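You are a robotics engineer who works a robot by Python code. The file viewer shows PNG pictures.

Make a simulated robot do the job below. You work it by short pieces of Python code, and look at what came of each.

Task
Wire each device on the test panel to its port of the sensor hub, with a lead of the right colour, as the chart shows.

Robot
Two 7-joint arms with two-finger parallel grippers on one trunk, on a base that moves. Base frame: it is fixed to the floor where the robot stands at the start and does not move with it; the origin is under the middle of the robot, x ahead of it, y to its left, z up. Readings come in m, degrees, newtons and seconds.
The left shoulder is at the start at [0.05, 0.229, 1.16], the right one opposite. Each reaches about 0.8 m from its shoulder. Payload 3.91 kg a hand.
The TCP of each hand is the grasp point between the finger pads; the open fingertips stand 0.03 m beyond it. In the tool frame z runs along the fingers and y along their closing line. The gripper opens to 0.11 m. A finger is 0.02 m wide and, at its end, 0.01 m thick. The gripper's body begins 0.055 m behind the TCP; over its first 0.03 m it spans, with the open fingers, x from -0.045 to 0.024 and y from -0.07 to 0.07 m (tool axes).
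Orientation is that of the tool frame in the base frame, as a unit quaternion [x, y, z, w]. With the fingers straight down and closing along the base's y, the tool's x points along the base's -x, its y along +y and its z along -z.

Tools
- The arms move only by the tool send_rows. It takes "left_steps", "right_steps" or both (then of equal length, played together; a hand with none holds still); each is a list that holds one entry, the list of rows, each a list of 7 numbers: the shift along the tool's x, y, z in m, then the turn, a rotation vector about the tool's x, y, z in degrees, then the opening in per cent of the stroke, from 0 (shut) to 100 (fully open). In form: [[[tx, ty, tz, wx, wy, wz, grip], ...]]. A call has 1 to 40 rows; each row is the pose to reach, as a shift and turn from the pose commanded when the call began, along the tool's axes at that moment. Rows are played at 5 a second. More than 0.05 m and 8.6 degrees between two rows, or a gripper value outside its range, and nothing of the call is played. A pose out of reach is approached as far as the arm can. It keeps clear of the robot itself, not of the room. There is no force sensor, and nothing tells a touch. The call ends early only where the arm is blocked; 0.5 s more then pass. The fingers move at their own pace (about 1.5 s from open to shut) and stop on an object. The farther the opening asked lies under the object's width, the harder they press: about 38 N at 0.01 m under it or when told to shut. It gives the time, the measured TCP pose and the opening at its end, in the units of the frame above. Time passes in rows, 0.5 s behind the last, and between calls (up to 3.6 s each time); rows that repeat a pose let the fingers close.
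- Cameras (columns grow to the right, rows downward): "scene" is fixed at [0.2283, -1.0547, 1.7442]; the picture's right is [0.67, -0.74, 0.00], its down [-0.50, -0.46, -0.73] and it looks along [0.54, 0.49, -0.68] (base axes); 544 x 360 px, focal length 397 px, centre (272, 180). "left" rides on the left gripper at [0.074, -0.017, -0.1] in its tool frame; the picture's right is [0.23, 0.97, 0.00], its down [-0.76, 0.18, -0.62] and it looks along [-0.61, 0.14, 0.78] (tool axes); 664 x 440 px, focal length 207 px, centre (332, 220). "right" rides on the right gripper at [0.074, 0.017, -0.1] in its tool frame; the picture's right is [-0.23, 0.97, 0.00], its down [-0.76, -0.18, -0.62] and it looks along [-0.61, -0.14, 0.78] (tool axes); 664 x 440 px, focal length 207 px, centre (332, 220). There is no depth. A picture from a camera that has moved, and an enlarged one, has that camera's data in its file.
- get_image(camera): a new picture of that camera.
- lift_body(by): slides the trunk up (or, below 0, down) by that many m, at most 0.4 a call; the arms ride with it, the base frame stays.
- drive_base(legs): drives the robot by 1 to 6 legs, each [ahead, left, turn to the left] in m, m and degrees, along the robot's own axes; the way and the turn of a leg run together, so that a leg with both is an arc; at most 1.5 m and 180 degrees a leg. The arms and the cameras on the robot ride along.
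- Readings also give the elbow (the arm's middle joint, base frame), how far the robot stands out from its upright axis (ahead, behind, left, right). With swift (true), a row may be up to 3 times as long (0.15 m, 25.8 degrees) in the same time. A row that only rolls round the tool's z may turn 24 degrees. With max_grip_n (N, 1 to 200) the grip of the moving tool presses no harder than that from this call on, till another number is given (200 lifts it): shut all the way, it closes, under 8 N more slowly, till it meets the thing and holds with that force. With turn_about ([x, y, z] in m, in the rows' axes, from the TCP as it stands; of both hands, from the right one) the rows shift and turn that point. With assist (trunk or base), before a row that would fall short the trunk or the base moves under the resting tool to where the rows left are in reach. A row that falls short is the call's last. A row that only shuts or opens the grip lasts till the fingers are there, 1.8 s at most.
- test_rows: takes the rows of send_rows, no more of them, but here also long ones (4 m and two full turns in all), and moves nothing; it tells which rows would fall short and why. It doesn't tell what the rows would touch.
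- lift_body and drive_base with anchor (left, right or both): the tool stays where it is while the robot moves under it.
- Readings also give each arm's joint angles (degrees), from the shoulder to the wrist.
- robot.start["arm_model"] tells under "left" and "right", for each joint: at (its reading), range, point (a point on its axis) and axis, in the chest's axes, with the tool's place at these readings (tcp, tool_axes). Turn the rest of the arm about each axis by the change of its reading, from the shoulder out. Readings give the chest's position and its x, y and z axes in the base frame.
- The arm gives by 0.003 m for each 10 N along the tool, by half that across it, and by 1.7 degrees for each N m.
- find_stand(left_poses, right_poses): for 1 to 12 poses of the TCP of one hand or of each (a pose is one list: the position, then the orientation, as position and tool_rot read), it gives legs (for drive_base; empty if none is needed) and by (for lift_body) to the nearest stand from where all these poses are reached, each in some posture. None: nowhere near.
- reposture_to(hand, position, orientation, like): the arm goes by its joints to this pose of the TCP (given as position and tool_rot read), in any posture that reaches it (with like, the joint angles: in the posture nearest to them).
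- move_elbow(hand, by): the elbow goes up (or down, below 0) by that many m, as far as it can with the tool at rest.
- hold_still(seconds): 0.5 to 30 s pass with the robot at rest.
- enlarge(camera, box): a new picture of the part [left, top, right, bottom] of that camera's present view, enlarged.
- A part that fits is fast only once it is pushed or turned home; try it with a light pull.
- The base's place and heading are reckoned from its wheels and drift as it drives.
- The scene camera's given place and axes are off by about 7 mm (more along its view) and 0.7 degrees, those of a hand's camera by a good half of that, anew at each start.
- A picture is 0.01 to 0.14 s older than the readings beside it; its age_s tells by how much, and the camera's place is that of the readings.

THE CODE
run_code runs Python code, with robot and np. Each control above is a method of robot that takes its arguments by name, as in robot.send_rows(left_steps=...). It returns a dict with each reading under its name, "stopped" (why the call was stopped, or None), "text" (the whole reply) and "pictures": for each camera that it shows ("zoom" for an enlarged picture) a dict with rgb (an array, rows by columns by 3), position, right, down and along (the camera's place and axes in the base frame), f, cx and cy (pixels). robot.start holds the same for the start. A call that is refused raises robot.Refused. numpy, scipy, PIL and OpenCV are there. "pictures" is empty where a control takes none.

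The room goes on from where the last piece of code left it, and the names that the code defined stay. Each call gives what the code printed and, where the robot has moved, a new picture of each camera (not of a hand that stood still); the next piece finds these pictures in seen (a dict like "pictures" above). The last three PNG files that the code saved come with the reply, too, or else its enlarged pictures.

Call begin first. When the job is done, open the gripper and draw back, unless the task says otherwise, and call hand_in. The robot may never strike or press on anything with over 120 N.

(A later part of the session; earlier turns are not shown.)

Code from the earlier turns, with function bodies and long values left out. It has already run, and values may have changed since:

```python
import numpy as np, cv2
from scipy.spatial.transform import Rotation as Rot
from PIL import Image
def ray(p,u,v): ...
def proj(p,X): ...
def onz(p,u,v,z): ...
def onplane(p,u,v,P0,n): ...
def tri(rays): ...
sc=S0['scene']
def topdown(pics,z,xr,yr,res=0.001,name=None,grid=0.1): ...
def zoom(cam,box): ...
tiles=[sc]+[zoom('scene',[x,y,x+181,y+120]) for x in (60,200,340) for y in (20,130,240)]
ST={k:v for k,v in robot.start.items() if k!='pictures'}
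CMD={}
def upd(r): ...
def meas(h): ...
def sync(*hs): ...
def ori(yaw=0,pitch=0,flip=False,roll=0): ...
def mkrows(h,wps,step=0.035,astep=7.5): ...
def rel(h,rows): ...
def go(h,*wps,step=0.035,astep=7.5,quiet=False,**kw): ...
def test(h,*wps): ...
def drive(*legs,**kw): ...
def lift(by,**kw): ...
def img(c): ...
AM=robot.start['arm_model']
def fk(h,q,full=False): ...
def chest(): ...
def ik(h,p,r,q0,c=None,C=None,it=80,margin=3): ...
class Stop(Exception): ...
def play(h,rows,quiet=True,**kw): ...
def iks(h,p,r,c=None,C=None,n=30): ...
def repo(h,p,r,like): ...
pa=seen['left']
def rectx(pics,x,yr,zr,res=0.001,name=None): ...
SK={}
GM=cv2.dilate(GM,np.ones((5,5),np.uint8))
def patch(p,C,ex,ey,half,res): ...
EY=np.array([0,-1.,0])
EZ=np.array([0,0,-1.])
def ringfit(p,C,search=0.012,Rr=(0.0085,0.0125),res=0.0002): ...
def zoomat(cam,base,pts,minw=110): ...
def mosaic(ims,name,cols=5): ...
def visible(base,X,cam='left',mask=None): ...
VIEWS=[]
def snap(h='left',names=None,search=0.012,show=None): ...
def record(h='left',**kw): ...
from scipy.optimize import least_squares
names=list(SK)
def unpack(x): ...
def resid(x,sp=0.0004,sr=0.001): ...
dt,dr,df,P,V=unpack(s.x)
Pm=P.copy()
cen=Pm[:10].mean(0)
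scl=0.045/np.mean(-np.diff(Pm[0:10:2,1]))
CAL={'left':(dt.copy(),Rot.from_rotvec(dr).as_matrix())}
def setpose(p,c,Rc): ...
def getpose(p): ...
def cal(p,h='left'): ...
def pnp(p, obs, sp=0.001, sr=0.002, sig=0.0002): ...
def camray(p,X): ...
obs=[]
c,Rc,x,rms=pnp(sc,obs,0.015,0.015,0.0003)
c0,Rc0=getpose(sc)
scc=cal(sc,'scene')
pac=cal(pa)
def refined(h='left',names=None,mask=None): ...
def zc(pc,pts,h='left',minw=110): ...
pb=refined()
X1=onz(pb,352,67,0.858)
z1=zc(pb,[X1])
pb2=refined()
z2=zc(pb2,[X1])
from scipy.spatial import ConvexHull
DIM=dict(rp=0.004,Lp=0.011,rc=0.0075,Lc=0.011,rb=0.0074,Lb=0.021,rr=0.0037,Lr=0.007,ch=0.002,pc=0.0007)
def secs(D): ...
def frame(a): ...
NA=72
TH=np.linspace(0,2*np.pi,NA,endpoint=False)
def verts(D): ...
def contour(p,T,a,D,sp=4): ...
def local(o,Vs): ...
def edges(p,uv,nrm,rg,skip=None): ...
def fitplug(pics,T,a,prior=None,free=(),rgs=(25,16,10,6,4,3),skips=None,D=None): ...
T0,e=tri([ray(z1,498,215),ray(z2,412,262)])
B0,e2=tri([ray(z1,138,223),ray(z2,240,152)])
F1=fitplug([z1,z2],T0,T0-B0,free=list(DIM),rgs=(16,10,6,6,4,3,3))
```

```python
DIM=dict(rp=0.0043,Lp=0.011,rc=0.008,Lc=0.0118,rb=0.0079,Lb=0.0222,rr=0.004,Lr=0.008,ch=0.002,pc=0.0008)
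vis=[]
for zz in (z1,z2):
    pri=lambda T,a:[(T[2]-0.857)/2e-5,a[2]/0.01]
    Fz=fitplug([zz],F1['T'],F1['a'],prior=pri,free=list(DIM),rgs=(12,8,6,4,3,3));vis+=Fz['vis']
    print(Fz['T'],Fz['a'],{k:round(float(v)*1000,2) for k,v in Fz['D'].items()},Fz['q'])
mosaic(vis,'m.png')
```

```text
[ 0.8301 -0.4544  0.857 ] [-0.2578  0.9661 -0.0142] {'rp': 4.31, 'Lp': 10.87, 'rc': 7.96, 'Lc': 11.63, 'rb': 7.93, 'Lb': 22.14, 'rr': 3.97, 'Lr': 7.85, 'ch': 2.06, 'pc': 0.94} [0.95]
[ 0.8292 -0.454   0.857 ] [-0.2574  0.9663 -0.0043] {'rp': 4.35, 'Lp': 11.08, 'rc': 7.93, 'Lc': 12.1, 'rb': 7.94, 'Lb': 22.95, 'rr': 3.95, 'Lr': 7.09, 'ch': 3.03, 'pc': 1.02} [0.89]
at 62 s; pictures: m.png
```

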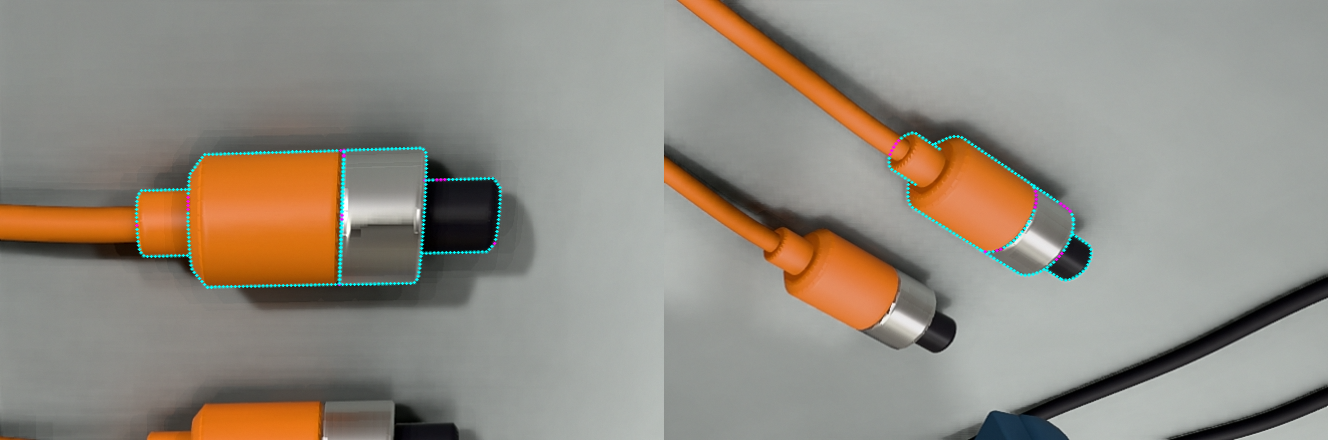

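```python
DIM=dict(rp=0.00435,Lp=0.011,rc=0.008,Lc=0.0118,rb=0.008,Lb=0.0222,rr=0.004,Lr=0.008,ch=0.0021,pc=0.00095)
ZT=0.849
go('left',([0.88,-0.55,1.02],ori(0,20)))
print(ST['right_joint angles'])
for r in (ori(70,35),ori(70,50,True)):
    P=[0.85,-0.90,1.06]
    print(test('right',([0.75,-1.0,1.2],ori(30,20)),(P,r)))
    for s in iks('right',P,r,n=14)[:5]: print(round(s[0]),s[1].round(0),s[2].round(2))
```

```text
left at [ 0.8804 -0.548   1.0191] err mm [ 0.4  2.  -0.9] ang 0.47 w 0.1101 q [93.2, 37.7, -109.1, 104.4, 67.8, -65.9, 73.3] t 63.4
[41.6, 93.9, -12.8, 125.1, -70.0, 111.4, -142.9]
right hand would fall short: row 3, 4, 5 (row 3: joint 7 at its end (1 is at the shoulder); short by 0.011 m and 3.0 degrees; another posture of the arm reaches the last pose; with assist the robot looks for a place from which the rows are in reach)
24 [ 67.  62. -73. 106. -83.  59. 148.] [ 0.58 -1.19  1.22]
23 [ 108.   59. -124.  106.  -63.   39.  140.] [ 0.6  -1.18  1.32]
3 [ 121.   51. -144.  106.  -46.   30.  129.] [ 0.61 -1.16  1.37]
3 [-49. 144.  16. 106.  -0.  23.  93.] [ 0.63 -1.11  1.43]
every row is in reach
39 [ 70.  67. -84. 105. -63.  41. -51.] [ 0.56 -1.21  1.23]
39 [ 47.  64. -55. 105. -75.  51. -46.] [ 0.55 -1.2   1.19]
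39 [ 38.  60. -42. 105. -80.  57. -44.] [ 0.54 -1.19  1.16]
7 [ 114.   59. -140.  105.  -23.   26.  -79.] [ 0.59 -1.19  1.34]
5 [ -51.  142.   10.  106. -139.  -30.   49.] [ 0.63 -1.11  1.42]
at 63 s; pictures: scene, left
```

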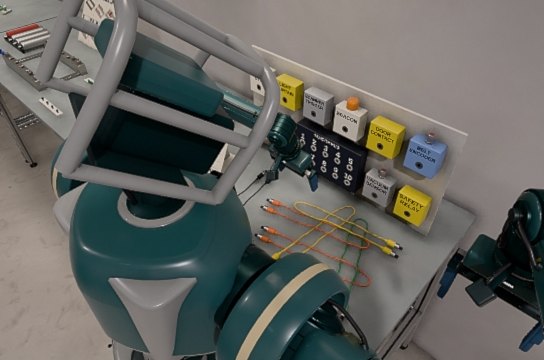

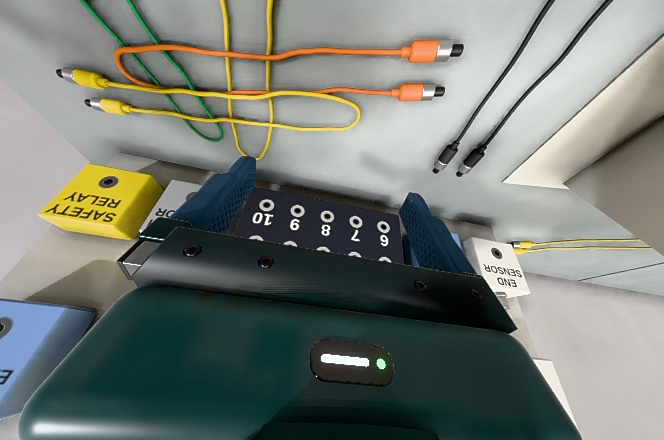

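```python
w=[([0.72,-1.05,1.20],ori(80,30,True)),([0.86,-0.93,1.03],ori(80,80,True))]
print(test('right',*w))
go('right',*w)
pr=img('right')
zr=zoomat('right',pr,[[0.72,-0.55,0.98],[0.98,-0.55,1.25]])
print(ST['right_elbow'])
```

```text
every row is in reach
right at [ 0.8593 -0.9271  1.0287] err mm [-0.7  2.9 -1.3] ang 0.39 w 0.11 q [27.7, 51.8, -36.1, 80.0, -40.0, 66.3, -93.7] t 68.3
[0.5364, -1.1648, 1.1106]
at 68 s; pictures: scene, right, 145_zoom.png
```

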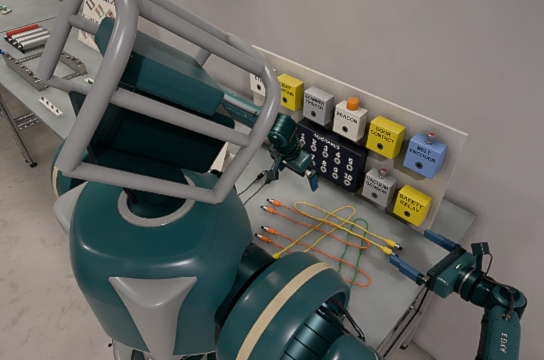

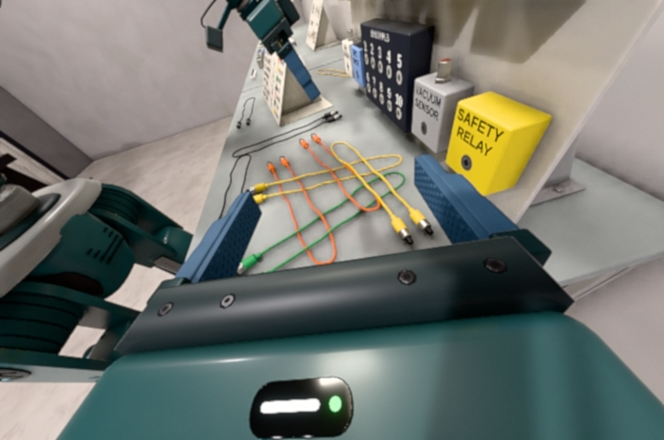

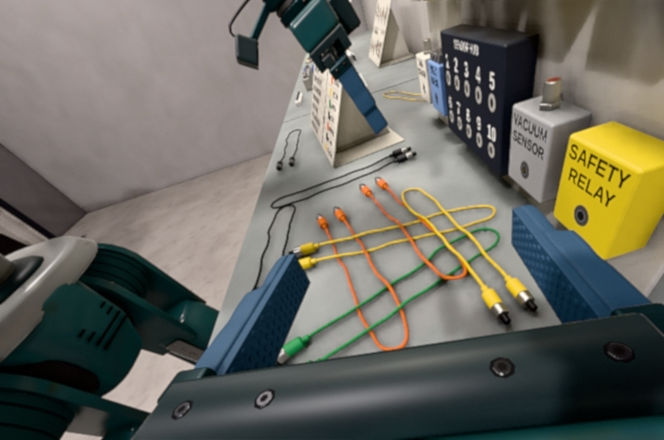

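```python
go('right',([0.86,-0.93,1.05],ori(88,112,True)))
def toolview(p,h,ax,name=None,u=(-0.13,0.13),zr=(-0.30,0.05),res=0.0005,off=0):
    pm,rm=meas(h);M=rm.as_matrix();us=np.arange(u[0],u[1],res);zs=np.arange(zr[0],zr[1],res);U,Z=np.meshgrid(us,zs)
    P=(pm+U[...,None]*M[:,ax]+Z[...,None]*M[:,2]+off*M[:,1-ax]).reshape(-1,3);uv=proj(p,P).reshape(U.shape+(2,)).astype(np.float32)
    im=cv2.remap(p['rgb'],uv[...,0]-.5,uv[...,1]-.5,cv2.INTER_CUBIC)
    g=0.05 if res>2e-4 else 0.01
    for a in np.arange(np.ceil(u[0]/g)*g,u[1],g):
        c=int(round((a-u[0])/res));cv2.putText(im,'%d'%round(a*1000),(c-10,12),0,0.4,(255,255,0),1)
        for b in np.arange(np.ceil(zr[0]/g)*g,zr[1],g):
            r=int(round((b-zr[0])/res));cv2.drawMarker(im,(c,r),(255,255,0),0,5);cv2.putText(im,'%d'%round(b*1000),(0,r+4),0,0.4,(255,255,0),1)
    return im
go('left',([0.88,-0.55,1.02],ori(0,20),15))
pr=img('right');pm,rm=meas('left')
zr=zoomat('right',pr,[pm+rm.apply(v) for v in ([0.13,0,0.05],[-0.13,0,0.05],[0.13,0,-0.3],[-0.13,0,-0.3])])
A=toolview(zr,'left',0)
zr=zoomat('right',pr,[pm]);C_=toolview(zr,'left',0,u=(-0.035,0.035),zr=(-0.06,0.045),res=0.00015,off=-0.012)
pl=img('left')
go('left',([0.84,-0.52,1.02],ori(-90,0),100))
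pr=img('right');pm,rm=meas('left')
zr=zoomat('right',pr,[pm+rm.apply(v) for v in ([0,0.13,0.05],[0,-0.13,0.05],[0,0.13,-0.3],[0,-0.13,-0.3])])
B=toolview(zr,'left',1)
mosaic([A,B,C_],'m.png');Image.fromarray(pl['rgb']).save('a.png')
```

```text
right at [ 0.8581 -0.9287  1.0498] err mm [-1.9  1.3 -0.2] ang 0.29 w 0.11 q [28.3, 36.1, -29.6, 58.6, -22.8, 91.3, -104.1] t 69.8
left at [ 0.8804 -0.5481  1.0193] err mm [ 0.4  1.9 -0.7] ang 0.47 w 0.0166 q [93.4, 37.5, -109.5, 104.4, 67.7, -65.7, 73.7] t 71.4
left at [ 0.8402 -0.5198  1.02  ] err mm [0.2 0.2 0. ] ang 0.26 w 0.1099 q [97.1, 39.6, -111.8, 99.9, 92.3, -72.2, -31.4] t 74.4
at 74 s; pictures: scene, right, left, m.png, a.png
```

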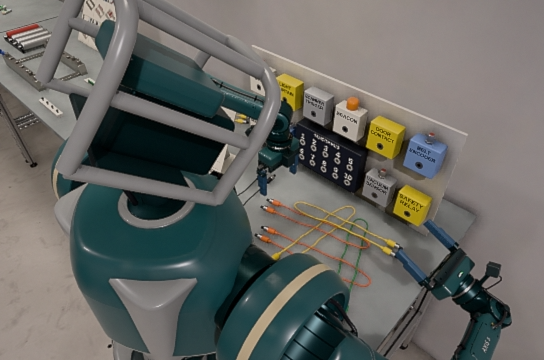

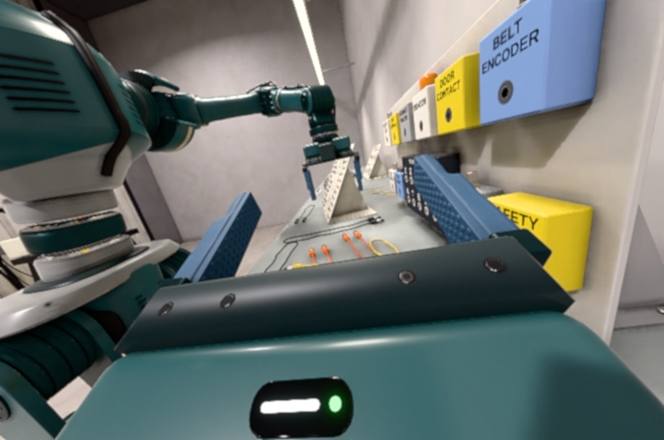

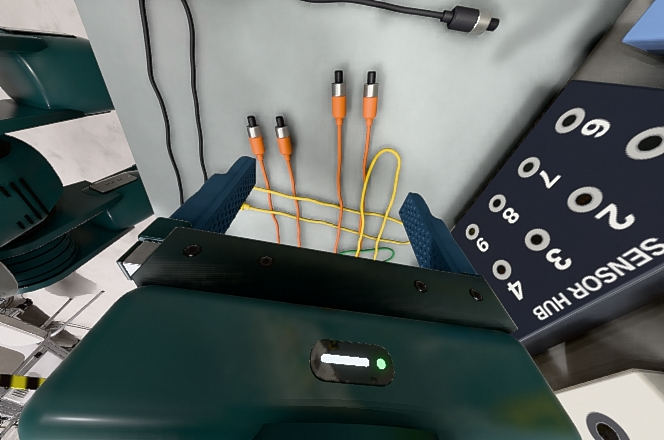

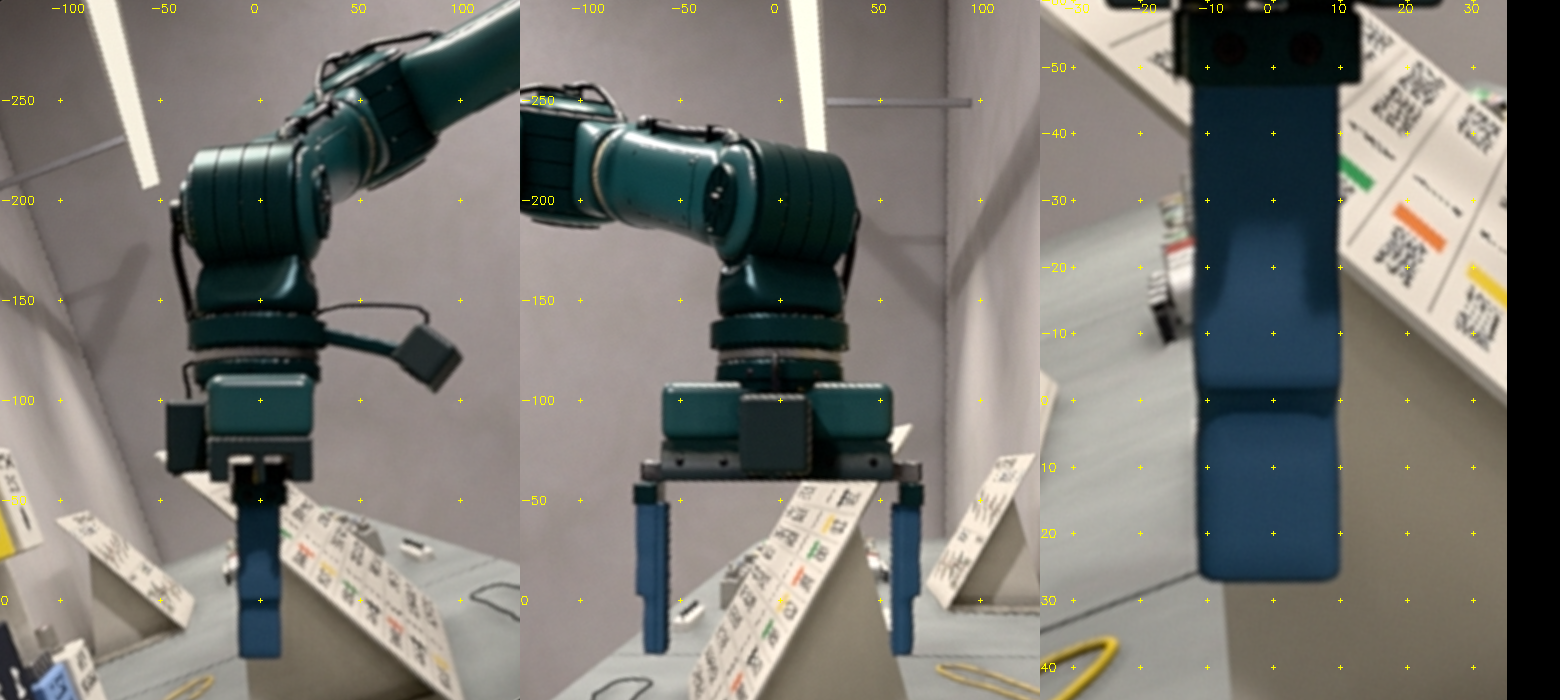

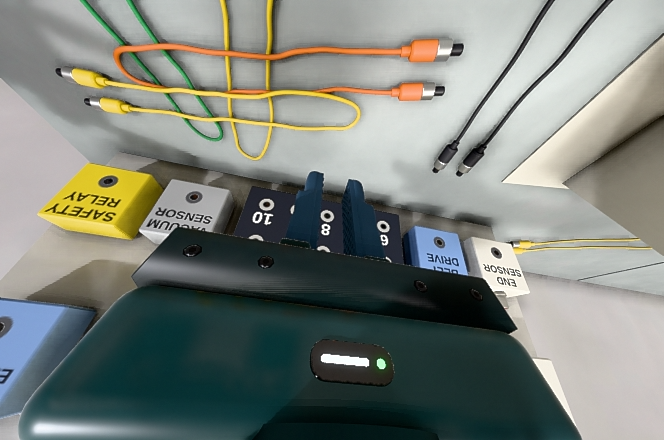

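```python
from scipy.spatial import cKDTree
MT=np.array([0.074,-0.017,-0.1]);MR=Rot.from_rotvec(np.mean([(w['meas'][1].inv()*Rot.from_matrix(w['Rc'])).as_rotvec() for w in VIEWS],0)).as_matrix()
MOUNT={'left':(MT+MR@CAL['left'][0],MR@CAL['left'][1])}
def toolpic(p,h='left'): return setpose(p,*MOUNT[h])
def tool_from_cam(p,h='left'):
    c,Rc=getpose(p);m,Rm=MOUNT[h];Rt=Rc@Rm.T;return c-Rt@m,Rot.from_matrix(Rt)
BL=onz(scc,124,171,0.85);print('BL',BL,'foot',onz(scc,250,162,0.85),onz(pb,455,192,0.851))
BR=np.array([0.7725,-0.305,0.851]);TR=np.array([0.925,-0.276,1.116]);FR=onz(pb,455,192,0.851)
print('gusset',onplane(pb,515,193,[0.95,-0.2,0.851],np.array([0,0,1.])))
def quad(o,u,v,st=0.005):
    a=np.linspace(0,1,int(np.linalg.norm(u)/st)+2);b=np.linspace(0,1,int(np.linalg.norm(v)/st)+2);A,B=np.meshgrid(a,b);return (o+A[...,None]*u+B[...,None]*v).reshape(-1,3)
def box(lo,hi,st=0.005):
    lo=np.array(lo,float);d=np.diag(np.array(hi)-lo);return np.concatenate([quad(lo+k*d[i],d[(i+1)%3],d[(i+2)%3],st) for i in range(3) for k in(0,1)])
def trig(a,b,c):
    P=quad(np.zeros(3),np.array([.2,0,0]),np.array([0,.2,0]),0.004)/.2;P=P[P[:,0]+P[:,1]<=1];return a+P[:,:1]*(b-a)+P[:,1:2]*(c-a)
ENV={}
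wv=BL-BR
ENV['chart']=np.concatenate([quad(BR,wv,TR-BR),quad(BR,wv,FR-BR)]+[trig(BR+k*wv,FR+k*wv,BR+k*wv+0.62*(TR-BR)) for k in(0.15,0.85)])
pan=[box([1.086,-0.878,0.85],[1.097,-0.182,1.235]),box([1.0365,-0.648,0.893],[1.09,-0.412,1.045])]
for n in ['photo','light','scan','beacon','door','enc']: pan.append(box(SK[n]+[0,-0.042,-0.025],SK[n]+[0.05,0.042,0.068]));pan.append(box(SK[n]+[0.008,-0.018,0.06],SK[n]+[0.04,0.018,0.1]))
for n in ['end','drive','vac','safety']: pan.append(box(SK[n]+[0,-0.042,-0.025],SK[n]+[0.05,0.042,0.068]));pan.append(box(SK[n]+[0.008,-0.03,0.06],SK[n]+[0.04,0.03,0.1]))
ENV['panel']=np.concatenate(pan)
TREES={k:cKDTree(v) for k,v in ENV.items()}
PLUGGED={};WOFF=np.zeros(3)
def handpts(h,w):
    sy=-1 if h=='left' else 1
    return dict(fing=np.concatenate([box([-.0105,s*w/2-(0.011 if s<0 else 0),0],[.0105,s*w/2+(0.011 if s>0 else 0),.03],0.006) for s in(-1,1)]+[box([-.012,s*w/2-(0.016 if s<0 else 0),-.058],[.012,s*w/2+(0.016 if s>0 else 0),0],0.008) for s in(-1,1)]),
      body=np.concatenate([box([-.026,-.058,-.113],[.026,.058,-.057],0.01),box([-.046,-.02,-.102],[-.026,.02,-.06],0.01)]),
      cam=np.concatenate([box([.064,sy*.017-.024,-.142],[.102,sy*.017+.024,-.10],0.01),box([.03,sy*.017-.01,-.15],[.085,sy*.017+.01,-.12],0.01)]))
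def clear(h,q,w=0.04,c=None,C=None):
    if c is None: c,C=chest()
    if C is None: C=np.eye(3)
    P,T,pts,axs=fk(h,q,True);P=c+C@P;T=C@T;pts=c+pts@C.T
    parts={k:(P+v@T.T,0) for k,v in handpts(h,w).items()}
    seg=lambda a,b:a+np.linspace(0,1,14)[:,None]*(b-a)
    parts['flange']=(seg(P-0.125*T[:,2],P-0.16*T[:,2]),0.037);parts['wrist']=(pts[5][None],0.052)
    parts['fore']=(seg(pts[5],pts[3]),0.048);parts['elbow']=(pts[3][None],0.075);parts['upper']=(seg(pts[3],pts[1]),0.06)
    out={}
    for k,(X,r) in parts.items():
        X=X-WOFF
        for e,t in TREES.items(): out[k+'-'+e]=t.query(X)[0].min()-r
        on=(X[:,0]>0.55-r)&(X[:,1]>-0.98-r)
        if on.any(): out[k+'-table']=X[on,2].min()-r-ZT
        out[k+'-wall']=1.268-X[:,0].max()-r
        for n in PLUGGED:
            S=SK[n]+np.linspace(0.005,0.045,6)[:,None]*np.array([-1.,0,0]);out[k+'-plug'+n]=np.linalg.norm(X[:,None]-S[None],axis=2).min()-r-0.008
    return out
def sim(h,*wps,w=0.04,show=0.02,q=None,start=None,c=None,C=None):
    keep=CMD[h]
    if start is not None: CMD[h]=start
    rows=mkrows(h,wps,0.03,8);CMD[h]=keep
    q=np.array(ST[h+'_joint angles'] if q is None else q);worst={};emax=0;rg=np.array(AM[h]['range']);mg=999
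    for p,r,g in rows:
        q,e=ik(h,p,r,q,c,C,margin=1);emax=max(emax,e);mg=min(mg,np.minimum(q-rg[:,0],rg[:,1]-q).min())
        for k,v in clear(h,q,w,c,C).items(): worst[k]=min(worst.get(k,9),v)
    print('sim err %.4f margin %.0f'%(emax,mg),'q',q.round(0),{k:round(float(v)*1000) for k,v in sorted(worst.items(),key=lambda x:x[1]) if v<show})
    return q,emax,worst
go('left',([0.86,-0.50,1.02],ori(0,20),15))
pl=toolpic(img('left'));zt=toolpic(zoom('left',[280,160,390,233]));im=zt['rgb'].copy()
w=ST['left_width']
for sy in(-1,1):
    uv=proj(zt,np.array([[0.0105,sy*w/2,-0.03],[0.0105,sy*w/2,0.03],[-0.0105,sy*w/2,0.03],[-0.0105,sy*w/2,-0.03]]));cv2.polylines(im,[(uv*16).astype(np.int32)],False,(255,255,0),1,cv2.LINE_AA,4)
Image.fromarray(im).save('a.png')
```

```text
BL [0.6332 0.009  0.85  ] foot [ 0.9613 -0.2715  0.85  ] [ 0.9603 -0.2753  0.851 ]
gusset [ 0.9362 -0.1941  0.851 ]
left at [ 0.8604 -0.4983  1.0203] err mm [0.4 1.7 0.3] ang 0.27 w 0.0168 q [95.7, 47.2, -111.5, 110.7, 67.7, -64.7, 70.3] t 77.4
at 77 s; pictures: scene, left, a.png
```

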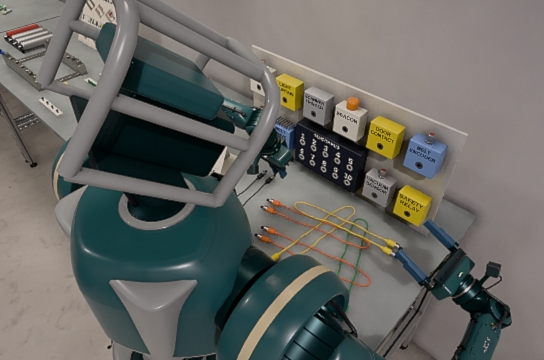

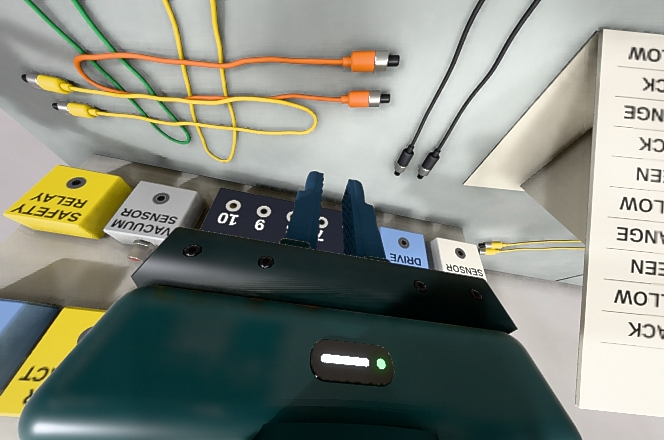

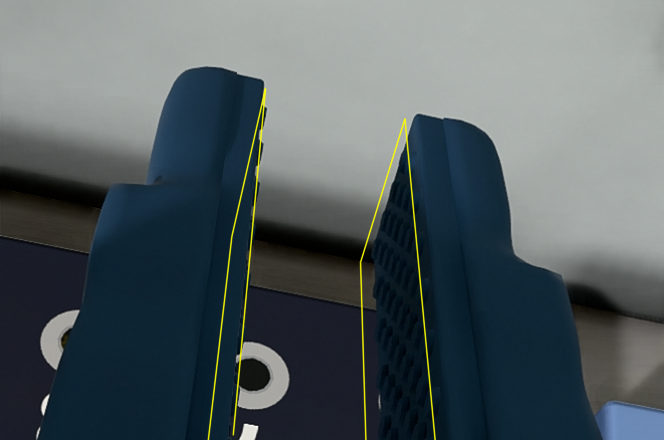

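```python
BL=onz(scc,126.5,149.7,0.85);print(BL);wv=BL-BR
ENV['chart']=np.concatenate([quad(BR,wv,TR-BR),quad(BR,wv,FR-BR)]+[trig(BR+k*wv,FR+k*wv,BR+k*wv+0.62*(TR-BR)) for k in(0.2,0.8)]);TREES['chart']=cKDTree(ENV['chart'])
ZA=ZT+0.008
def fingermask(p):
    r,g,b=[cv2.GaussianBlur(p['rgb'][...,i].astype(np.float32),(0,0),1.5) for i in range(3)]
    m=((b>1.7*r+4)&(b>1.12*g)&(g>1.25*r)).astype(np.uint8)
    m=cv2.morphologyEx(m,cv2.MORPH_OPEN,np.ones((5,5),np.uint8));return cv2.dilate(m,np.ones((9,9),np.uint8))
def locate(T,a,h='left',pc=None,rgs=(40,28,18,10,6,4,3),name='m.png'):
    pc=pc or cal(img(h),h);T=np.array(T,float);a=np.array(a,float);a/=np.linalg.norm(a)
    z=zc(pc,[T+0.012*a,T-0.065*a],h)
    pri=lambda T,a:[(T[2]-ZA)/1e-4,a[2]/0.005]
    F=fitplug([z],T,a,prior=pri,rgs=rgs,skips=[fingermask(z)])
    if name: Image.fromarray(F['vis'][0]).save(name)
    print('plug',F['T'],'yaw %.1f'%np.degrees(np.arctan2(F['a'][1],F['a'][0])),'dip %.1f'%np.degrees(np.arcsin(F['a'][2])),F['q']);return F['T'],F['a']
def click(p,tip,tail):
    T=onz(p,*tip,ZA);B=onz(p,*tail,ZA);print('len',np.linalg.norm(T-B).round(4));return T,(T-B)/np.linalg.norm(T-B)
def grasp_pose(T,a,pitch=25,s=0.033,gap=0.002,flip=False):
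    r=ori(np.degrees(np.arctan2(a[1],a[0])),pitch,flip);G=np.array(T)-s*np.array(a);G[2]=ZA
    c,sn=np.cos(np.radians(pitch)),np.sin(np.radians(abs(pitch)))
    zg=0.0305-(0.008-gap-0.0095*sn)/c
    return G-r.apply([0,0,zg]),r
pl=cal(seen['left'])
T,a=click(pl,(397,175),(412,147))
T,a=locate(T,a,name='a.png')
gp,gr=grasp_pose(T,a)
up=np.array([0,0,0.035])
sim('left',(gp+up,gr),(gp,gr),w=0.028,show=0.04)
```

```text
[0.7025 0.1066 0.85  ]
len 0.0529
plug [ 0.9658 -0.3872  0.8569] yaw 6.4 dip -0.3 [0.72]
sim err 0.0000 margin 31 q [  79.   47. -116.   85.   56.  -42.   67.] {'fing-table': 2}
at 77 s; pictures: a.png
```

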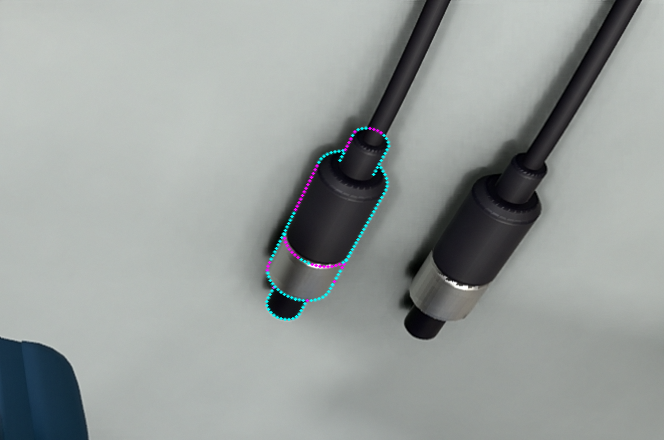

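```python
go('right',([0.88,-0.90,1.00],ori(86,85,True)))
go('left',(gp+up,gr,25))
T,a=locate(T,a,name='a.png',rgs=(18,10,6,4,3))
print(ST['left_width'],T-meas('left')[0],T-CMD['left'][0])
zr=zoomat('right',img('right'),[T]);Image.fromarray(zr['rgb']).save('b.png')
```

```text
right at [ 0.8797 -0.9005  1.0009] err mm [-0.3 -0.5  0.9] ang 0.22 w 0.11 q [34.2, 41.6, -40.2, 65.7, -39.8, 75.3, -99.9] t 78.6
left at [ 0.9213 -0.3903  0.9193] err mm [0.1369 1.9324 1.6427] ang 0.14 w 0.0277 q [83.8, 49.8, -116.1, 89.2, 59.7, -44.9, 63.9] t 80.1
plug [ 0.9662 -0.3877  0.8563] yaw 6.0 dip 0.4 [0.64]
0.0277 [ 0.0449  0.0026 -0.063 ] [ 0.045   0.0046 -0.0614]
at 80 s; pictures: scene, right, left, a.png, b.png
```

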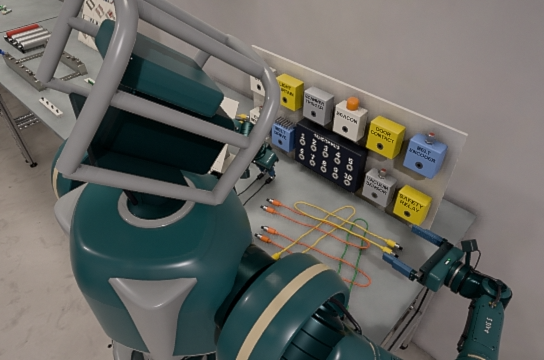

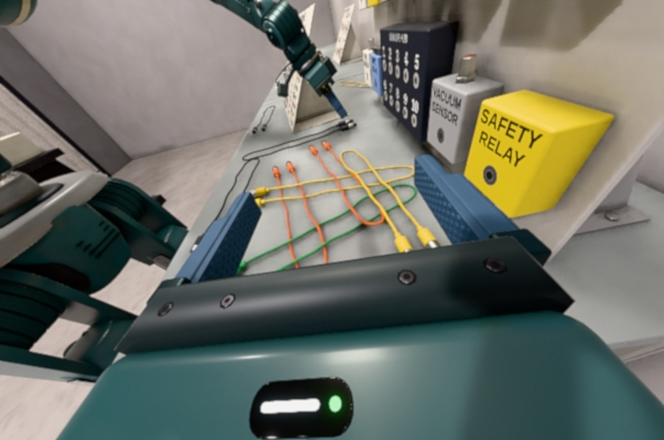

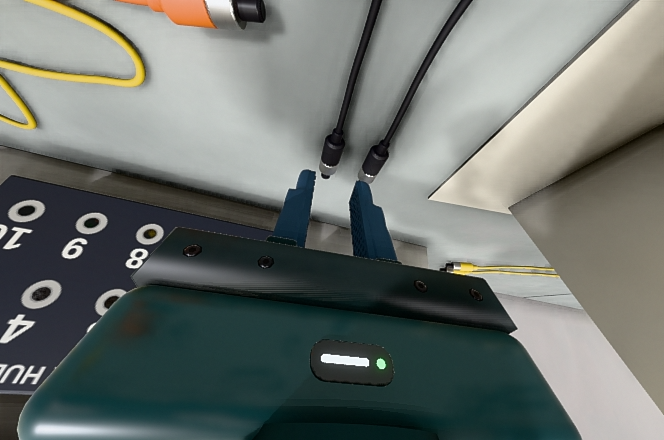

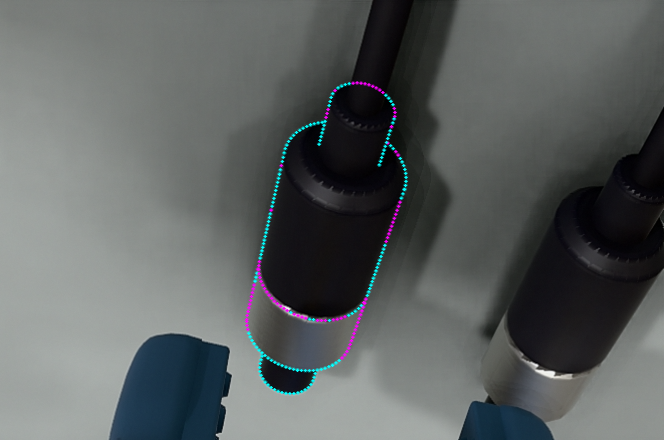

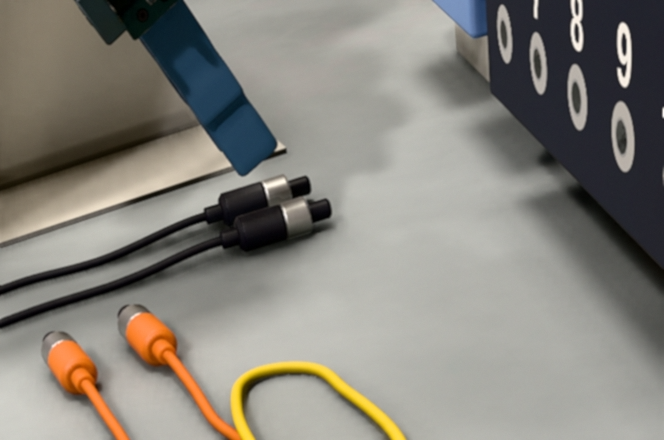

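```python
def est(h='left',pc=None):
    pc=pc or cal(img(h),h);p1,r1=tool_from_cam(pc,h);p2,r2=meas(h)
    return (p1+p2)/2,r1*Rot.from_rotvec((r1.inv()*r2).as_rotvec()/2)
def corr(h,p,r,cur):
    # command that brings the true pose 'cur' to (p,r)
    pc,rc=CMD[h];return np.array(p)+(pc-cur[0]),r*cur[1].inv()*rc
gp,gr=grasp_pose(T,a)
cp,cr=corr('left',gp,gr,est());print(cp-gp)
go('left',(cp+[0,0,0.01],cr,25,0.015),(cp,cr,25,0.005))
print(est()[0]-gp)
zr=zoomat('right',img('right'),[T]);A=zr['rgb']
go('left',(None,None,0))
zr=zoomat('right',img('right'),[T]);mosaic([A,zr['rgb']],'b.png')
T2,a2=locate(T,a,name='a.png',rgs=(18,10,6,4,3))
```

```text
[-0.     -0.0027 -0.0021]
left at [ 0.922  -0.3937  0.8811] err mm [0.5289 1.4083 0.5012] ang 0.27 w 0.0277 q [78.5, 46.8, -115.7, 84.5, 56.4, -41.6, 66.2] t 81.3
[-0.0001 -0.0005 -0.0015]
left at [ 0.9218 -0.3934  0.8813] err mm [0.3289 1.7083 0.7012] ang 0.40 w 0.0146 q [78.5, 46.7, -115.7, 84.6, 55.4, -41.7, 66.8] t 82.1
plug [ 0.966  -0.3886  0.8569] yaw 5.9 dip 0.4 [0.35]
at 82 s; pictures: scene, left, b.png, a.png
```

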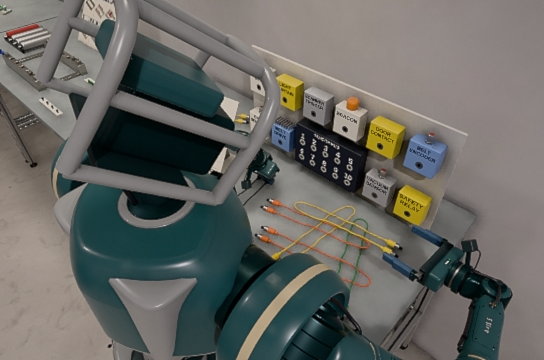

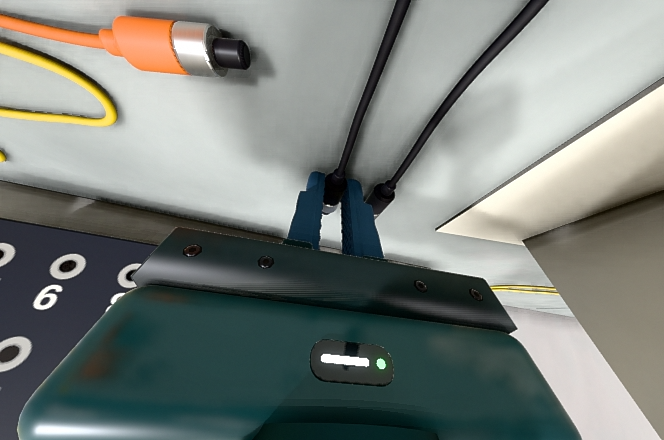

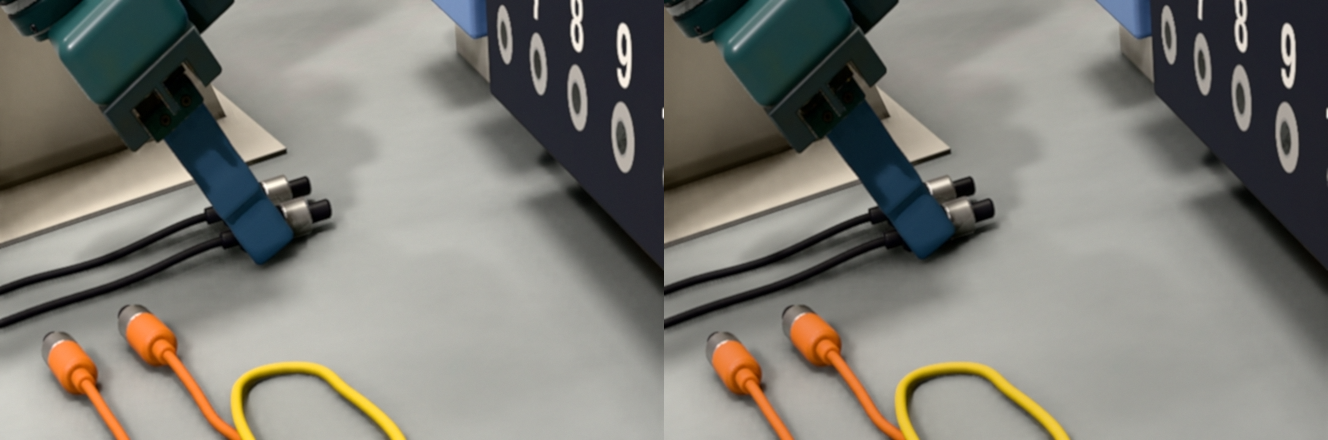

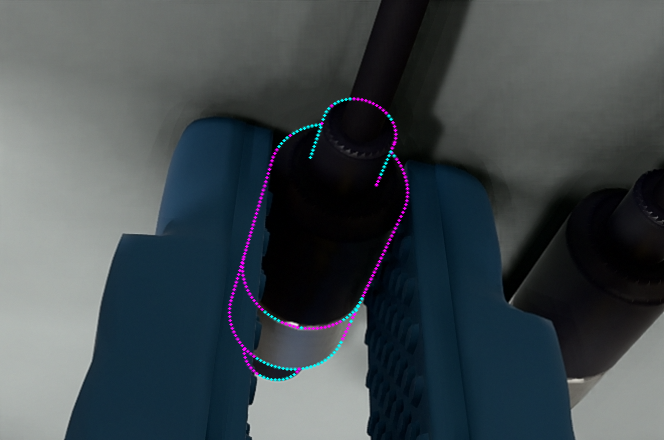

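```python
pc=cal(img('left'));pt,rt=tool_from_cam(pc)
HOLD=dict(T=rt.inv().apply(T2-pt),a=rt.inv().apply(a2));print(HOLD)
def pose_for(Tw,r): return np.array(Tw)-r.apply(HOLD['T']),r
rI=ori(0,25)
tp,tr=pose_for(SK['8']-[0.02,0,0],rI)
p0=CMD['left'][0]
sim('left',(p0+[-0.01,0,0.05],None),(tp-[0.03,0,-0.01],tr),(tp,tr),w=0.016,show=0.04)
off=CMD['left'][0]-est()[0]
go('left',(p0+[-0.01,0,0.05],None),(tp+off-[0.03,0,-0.01],tr),(tp+off,tr),step=0.02)
go('right',([0.90,-0.88,0.98],ori(80,90,True)))
GMR=GM[:,::-1].copy()
```

```text
{'T': array([-0.0288,  0.0004,  0.0418]), 'a': array([-0.9067, -0.0047,  0.4218])}
sim err 0.0001 margin 32 q [  84.   29. -111.   78.   65.  -52.   63.] {'fing-table': 25}
left at [ 0.9738 -0.5311  0.9471] err mm [ 1.7273  0.8674 -0.2225] ang 0.24 w 0.0146 q [84.6, 29.1, -111.4, 78.6, 65.3, -51.8, 63.3] t 85.2
right at [ 0.8992 -0.8784  0.9798] err mm [-0.8  1.6 -0.2] ang 0.46 w 0.11 q [32.7, 35.3, -38.9, 59.7, -37.5, 71.7, -104.8] t 86.1
at 86 s; pictures: scene, right, left
```

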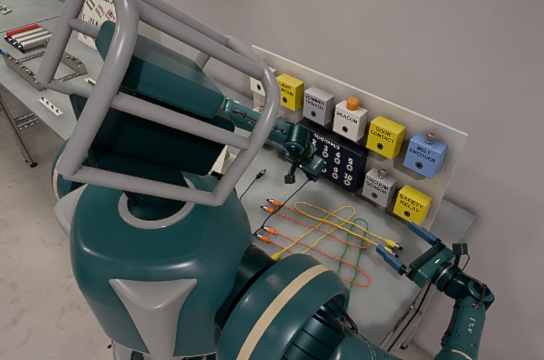

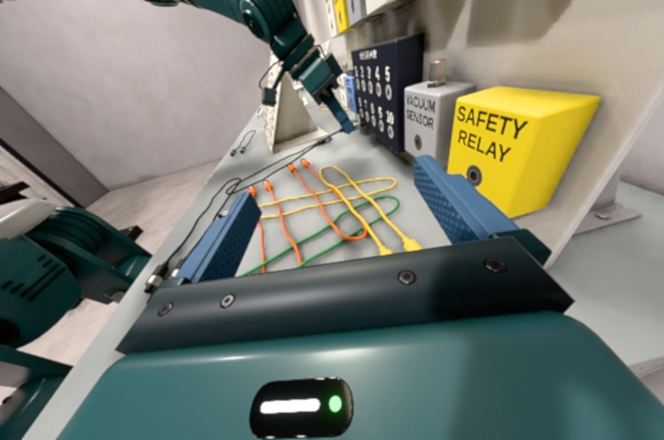

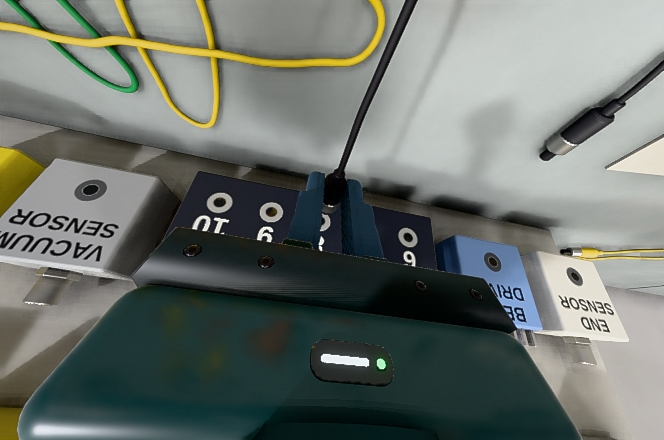

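```python
GMC=np.zeros((440,664),np.uint8)
for poly in ([(280,243),(298,192),(308,170),(326,171),(322,250)],[(340,254),(340,185),(346,177),(363,180),(376,205),(385,262)],[(130,278),(176,225),(485,274),(520,330),(588,440),(15,440),(18,410),(128,285)],[(322,172),(345,175),(341,213),(320,213)]):
    cv2.fillPoly(GMC,[np.array(poly,np.int32)],1)
CAL['right']=(np.zeros(3),np.eye(3))
def snap2(h,pc,mask,names=None,search=0.005,mincos=0.3,show=None,maxn=8):
    def vis(X):
        d=X-pc['position']
        if d@pc['along']<0.03 or d[0]/np.linalg.norm(d)<mincos: return False
        return all(3<u<660 and 3<v<436 and not mask[int(v),int(u)] for u,v in proj(pc,np.array([X+0.009*v for v in (EY,-EY,EZ,-EZ)])))
    todo=[n for n in (names or SK) if n not in PLUGGED and vis(SK[n])];todo.sort(key=lambda n:np.linalg.norm(SK[n]-pc['position']));todo=todo[:maxn];res={};ims=[]
    while todo:
        grp=[todo[0]]
        for n in todo[1:]:
            uv=proj(pc,np.array([SK[m] for m in grp+[n]]))
            if np.ptp(uv[:,0])<110 and np.ptp(uv[:,1])<65: grp.append(n)
        z=zc(pc,[SK[n]+(0.012+search)*v for n in grp for v in (EY,-EY,EZ,-EZ)],h)
        for n in grp:
            todo.remove(n);d=ringfit(z,SK[n],search,Rr=(0.0094,0.0111))
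            good=d['frac']>0.7 and d['rms']<1.5e-4 and 0.0096<d['R']<0.0108
            if good: res[n]=d
            v=d['vis'][::2,::2].copy();cv2.putText(v,n+('' if good else ' BAD'),(2,12),0,0.45,(0,255,0),1);ims.append(v)
    if show and ims: mosaic(ims,show,8)
    return res
def locate_cam(h,mask,sp=0.001,sr=0.002,**kw):
    pc=cal(img(h),h);res=snap2(h,pc,mask,**kw)
    if res:
        c,Rc,x,rms=pnp(pc,[(SK[n],camray(pc,d['X'])) for n,d in res.items()],sp,sr)
        print(h,'pnp',list(res),(x[:3]*1000).round(1),np.degrees(x[3:]).round(2),round(rms,2));pc=setpose(pc,c,Rc)
    else: print(h,'no rings')
    return pc
pl=locate_cam('left',GMC,show='a.png')
pr=locate_cam('right',GMR,0.005,0.01,search=0.02,mincos=0.25,show='b.png',maxn=14)
pt,rt=tool_from_cam(pl);Tw=pt+rt.apply(HOLD['T']);aw=rt.apply(HOLD['a']);print(Tw-SK['8'],aw)
zl=zc(pl,[Tw-0.02*aw]);zr=zc(pr,[Tw],'right')
F=fitplug([zl,zr],Tw,aw,rgs=(10,6,4,3),skips=[fingermask(zl),fingermask(zr)])
print(F['T']-SK['8'],F['a'],F['q']);mosaic(F['vis'],'m.png')
```

```text
left pnp ['9', '10', '6', 'drive', 'vac', 'end'] [-0.1  0.2 -0.1] [-0.01  0.08 -0.05] 0.34
right pnp ['safety', '7', '5', '4', '3'] [ 2.   4.4 -5.7] [-0.1   0.1  -0.33] 0.23
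[-0.0188  0.0017 -0.0015] [ 1.     -0.0011 -0.0002]
[-0.0194  0.0018 -0.0012] [ 1.      0.0049 -0.0083] [0.47, 0.34]
at 86 s; pictures: a.png, b.png, m.png
```

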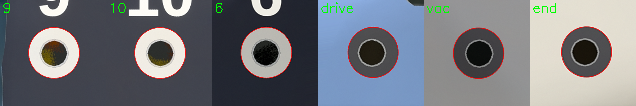

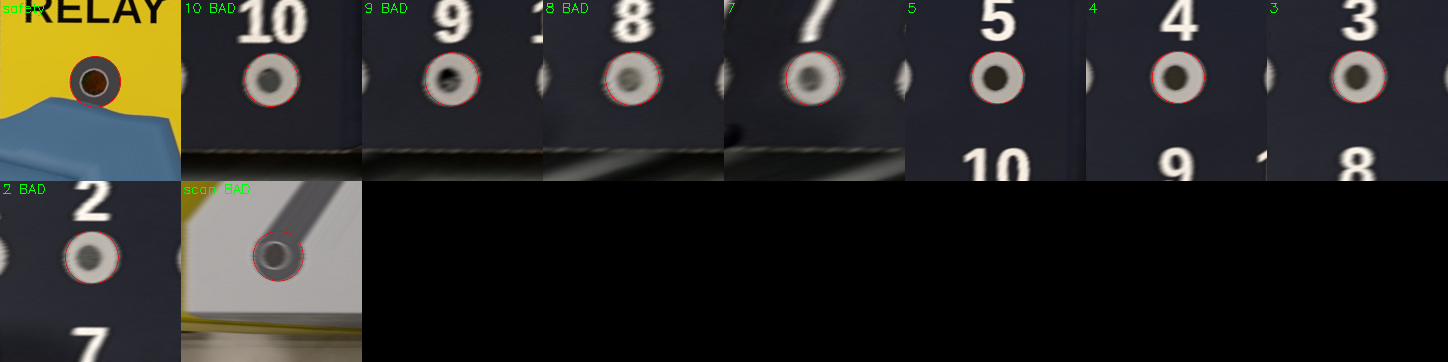

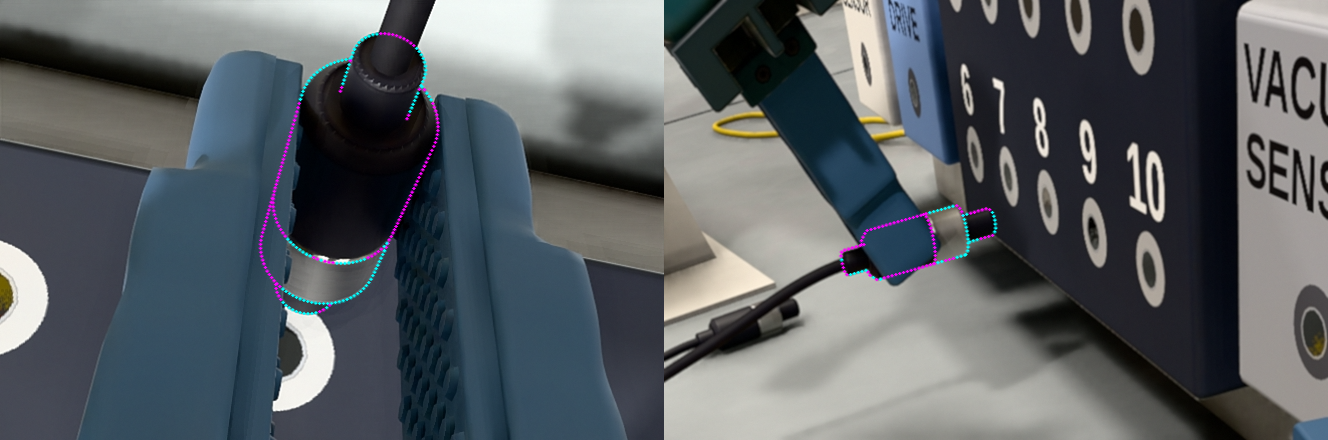

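```python
HOLD=dict(T=rt.inv().apply(F['T']-pt),a=rt.inv().apply(F['a']));print(HOLD)
def tipnow(n,show=None,refit=False):
    pl=locate_cam('left',GMC,maxn=6);pt,rt=tool_from_cam(pl);Tw=pt+rt.apply(HOLD['T']);aw=rt.apply(HOLD['a'])
    print('tip-sock mm',((Tw-SK[n])*1000).round(2),'axis deg',np.degrees(aw[1:]).round(1),'tool-cmd',((pt-CMD['left'][0])*1000).round(1))
    return Tw,aw,pl
def shift(d,h='left',step=0.01,g=None): go(h,(CMD[h][0]+np.array(d),None,g),step=step,quiet=True)
shift(SK['8']+[-0.003,0,0]-F['T'])
Tw,aw,pl=tipnow('8')
shift(SK['8']+[-0.002,0,0]-Tw)
Tw,aw,pl=tipnow('8')
def both(Tw,aw,pl,name='m.png'):
    zl=zc(pl,[Tw-0.02*aw]);zr=zc(pr,[Tw],'right');ims=[]
    for z in(zl,zr):
        im=z['rgb'].copy();o=contour(z,Tw,aw,DIM,8)
        for u,v in proj(z,Tw+local(o,verts(DIM))@np.array(frame(aw))): cv2.circle(im,(int((u-.5)*16),int((v-.5)*16)),14,(0,255,255),-1,cv2.LINE_AA,4)
        ims.append(im)
    mosaic(ims,name)
both(Tw,aw,pl)
```

```text
{'T': array([-0.0284,  0.0006,  0.0413]), 'a': array([-0.9032,  0.0013,  0.4292])}
left pnp ['9', '10', '6', 'drive', 'vac', 'end'] [ 1.3  0.4 -0.2] [0.06 0.1  0.02] 1.52
tip-sock mm [-3.8  -0.28  0.27] axis deg [ 0.3 -0.4] tool-cmd [1.1 2.6 0.1]
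left pnp ['9', '10', '6', 'drive', 'vac', 'end'] [0.6 2.2 0.9] [-0.1  -0.1  -0.07] 1.32
tip-sock mm [-1.53  0.46 -0.66] axis deg [ 0.3 -0.3] tool-cmd [ 1.5  3.1 -0.7]
at 89 s; pictures: scene, right, left, m.png
```

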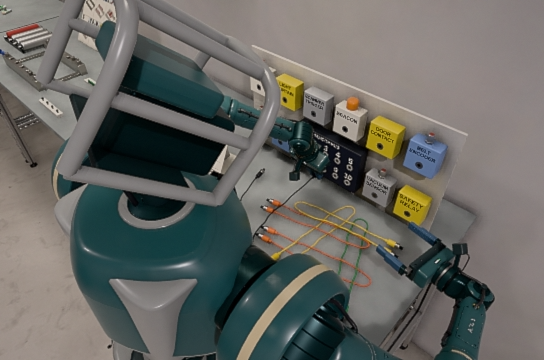

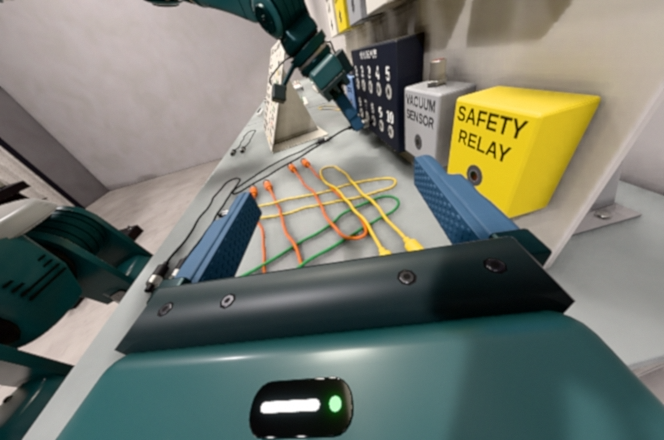

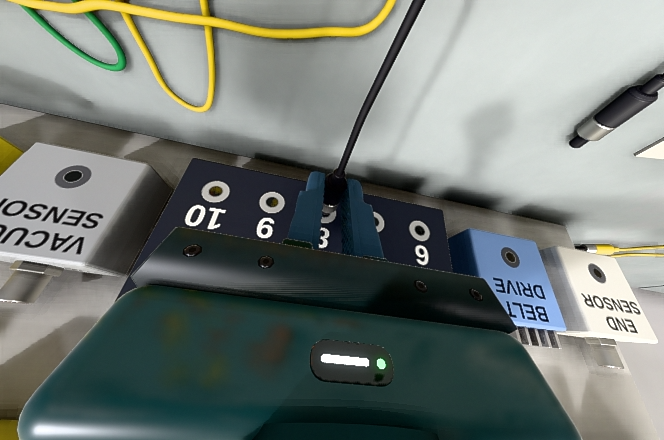

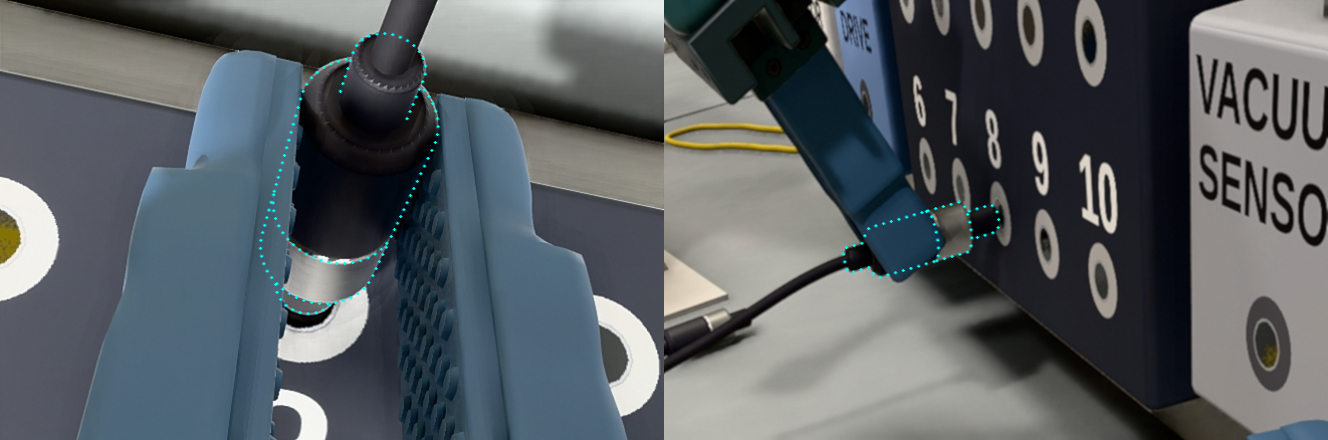

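```python
res=snap2('left',pl,GMC,show='a.png')
for n,d in res.items(): print(n,((d['X']-SK[n])*1000).round(2),round(d['R']*1000,2),round(d['frac'],2),round(d['rms']*1000,3))
shift([0.0005,-0.0003,0.0005])
shift([0.006,0,0],step=0.002)
Tw,aw,pl=tipnow('8');both(Tw,aw,pl)
```

```text
9 [0.   0.1  0.13] 10.15 1.0 0.02
10 [0.   0.13 0.15] 10.15 1.0 0.021
6 [0.   0.03 0.05] 10.17 1.0 0.022
drive [ 0.    0.01 -0.01] 10.09 1.0 0.036
vac [0.   0.12 0.18] 10.09 1.0 0.04
end [ 0.   -0.09  0.03] 10.09 1.0 0.045
left pnp ['9', '10', '6', 'drive', 'vac', 'end'] [ 1.5  2.1 -0.3] [-0.02  0.06 -0.02] 0.33
tip-sock mm [ 2.37 -0.   -0.01] axis deg [ 0.2 -0.6] tool-cmd [-1.   3.  -0.3]
at 91 s; pictures: scene, left, a.png, m.png
```

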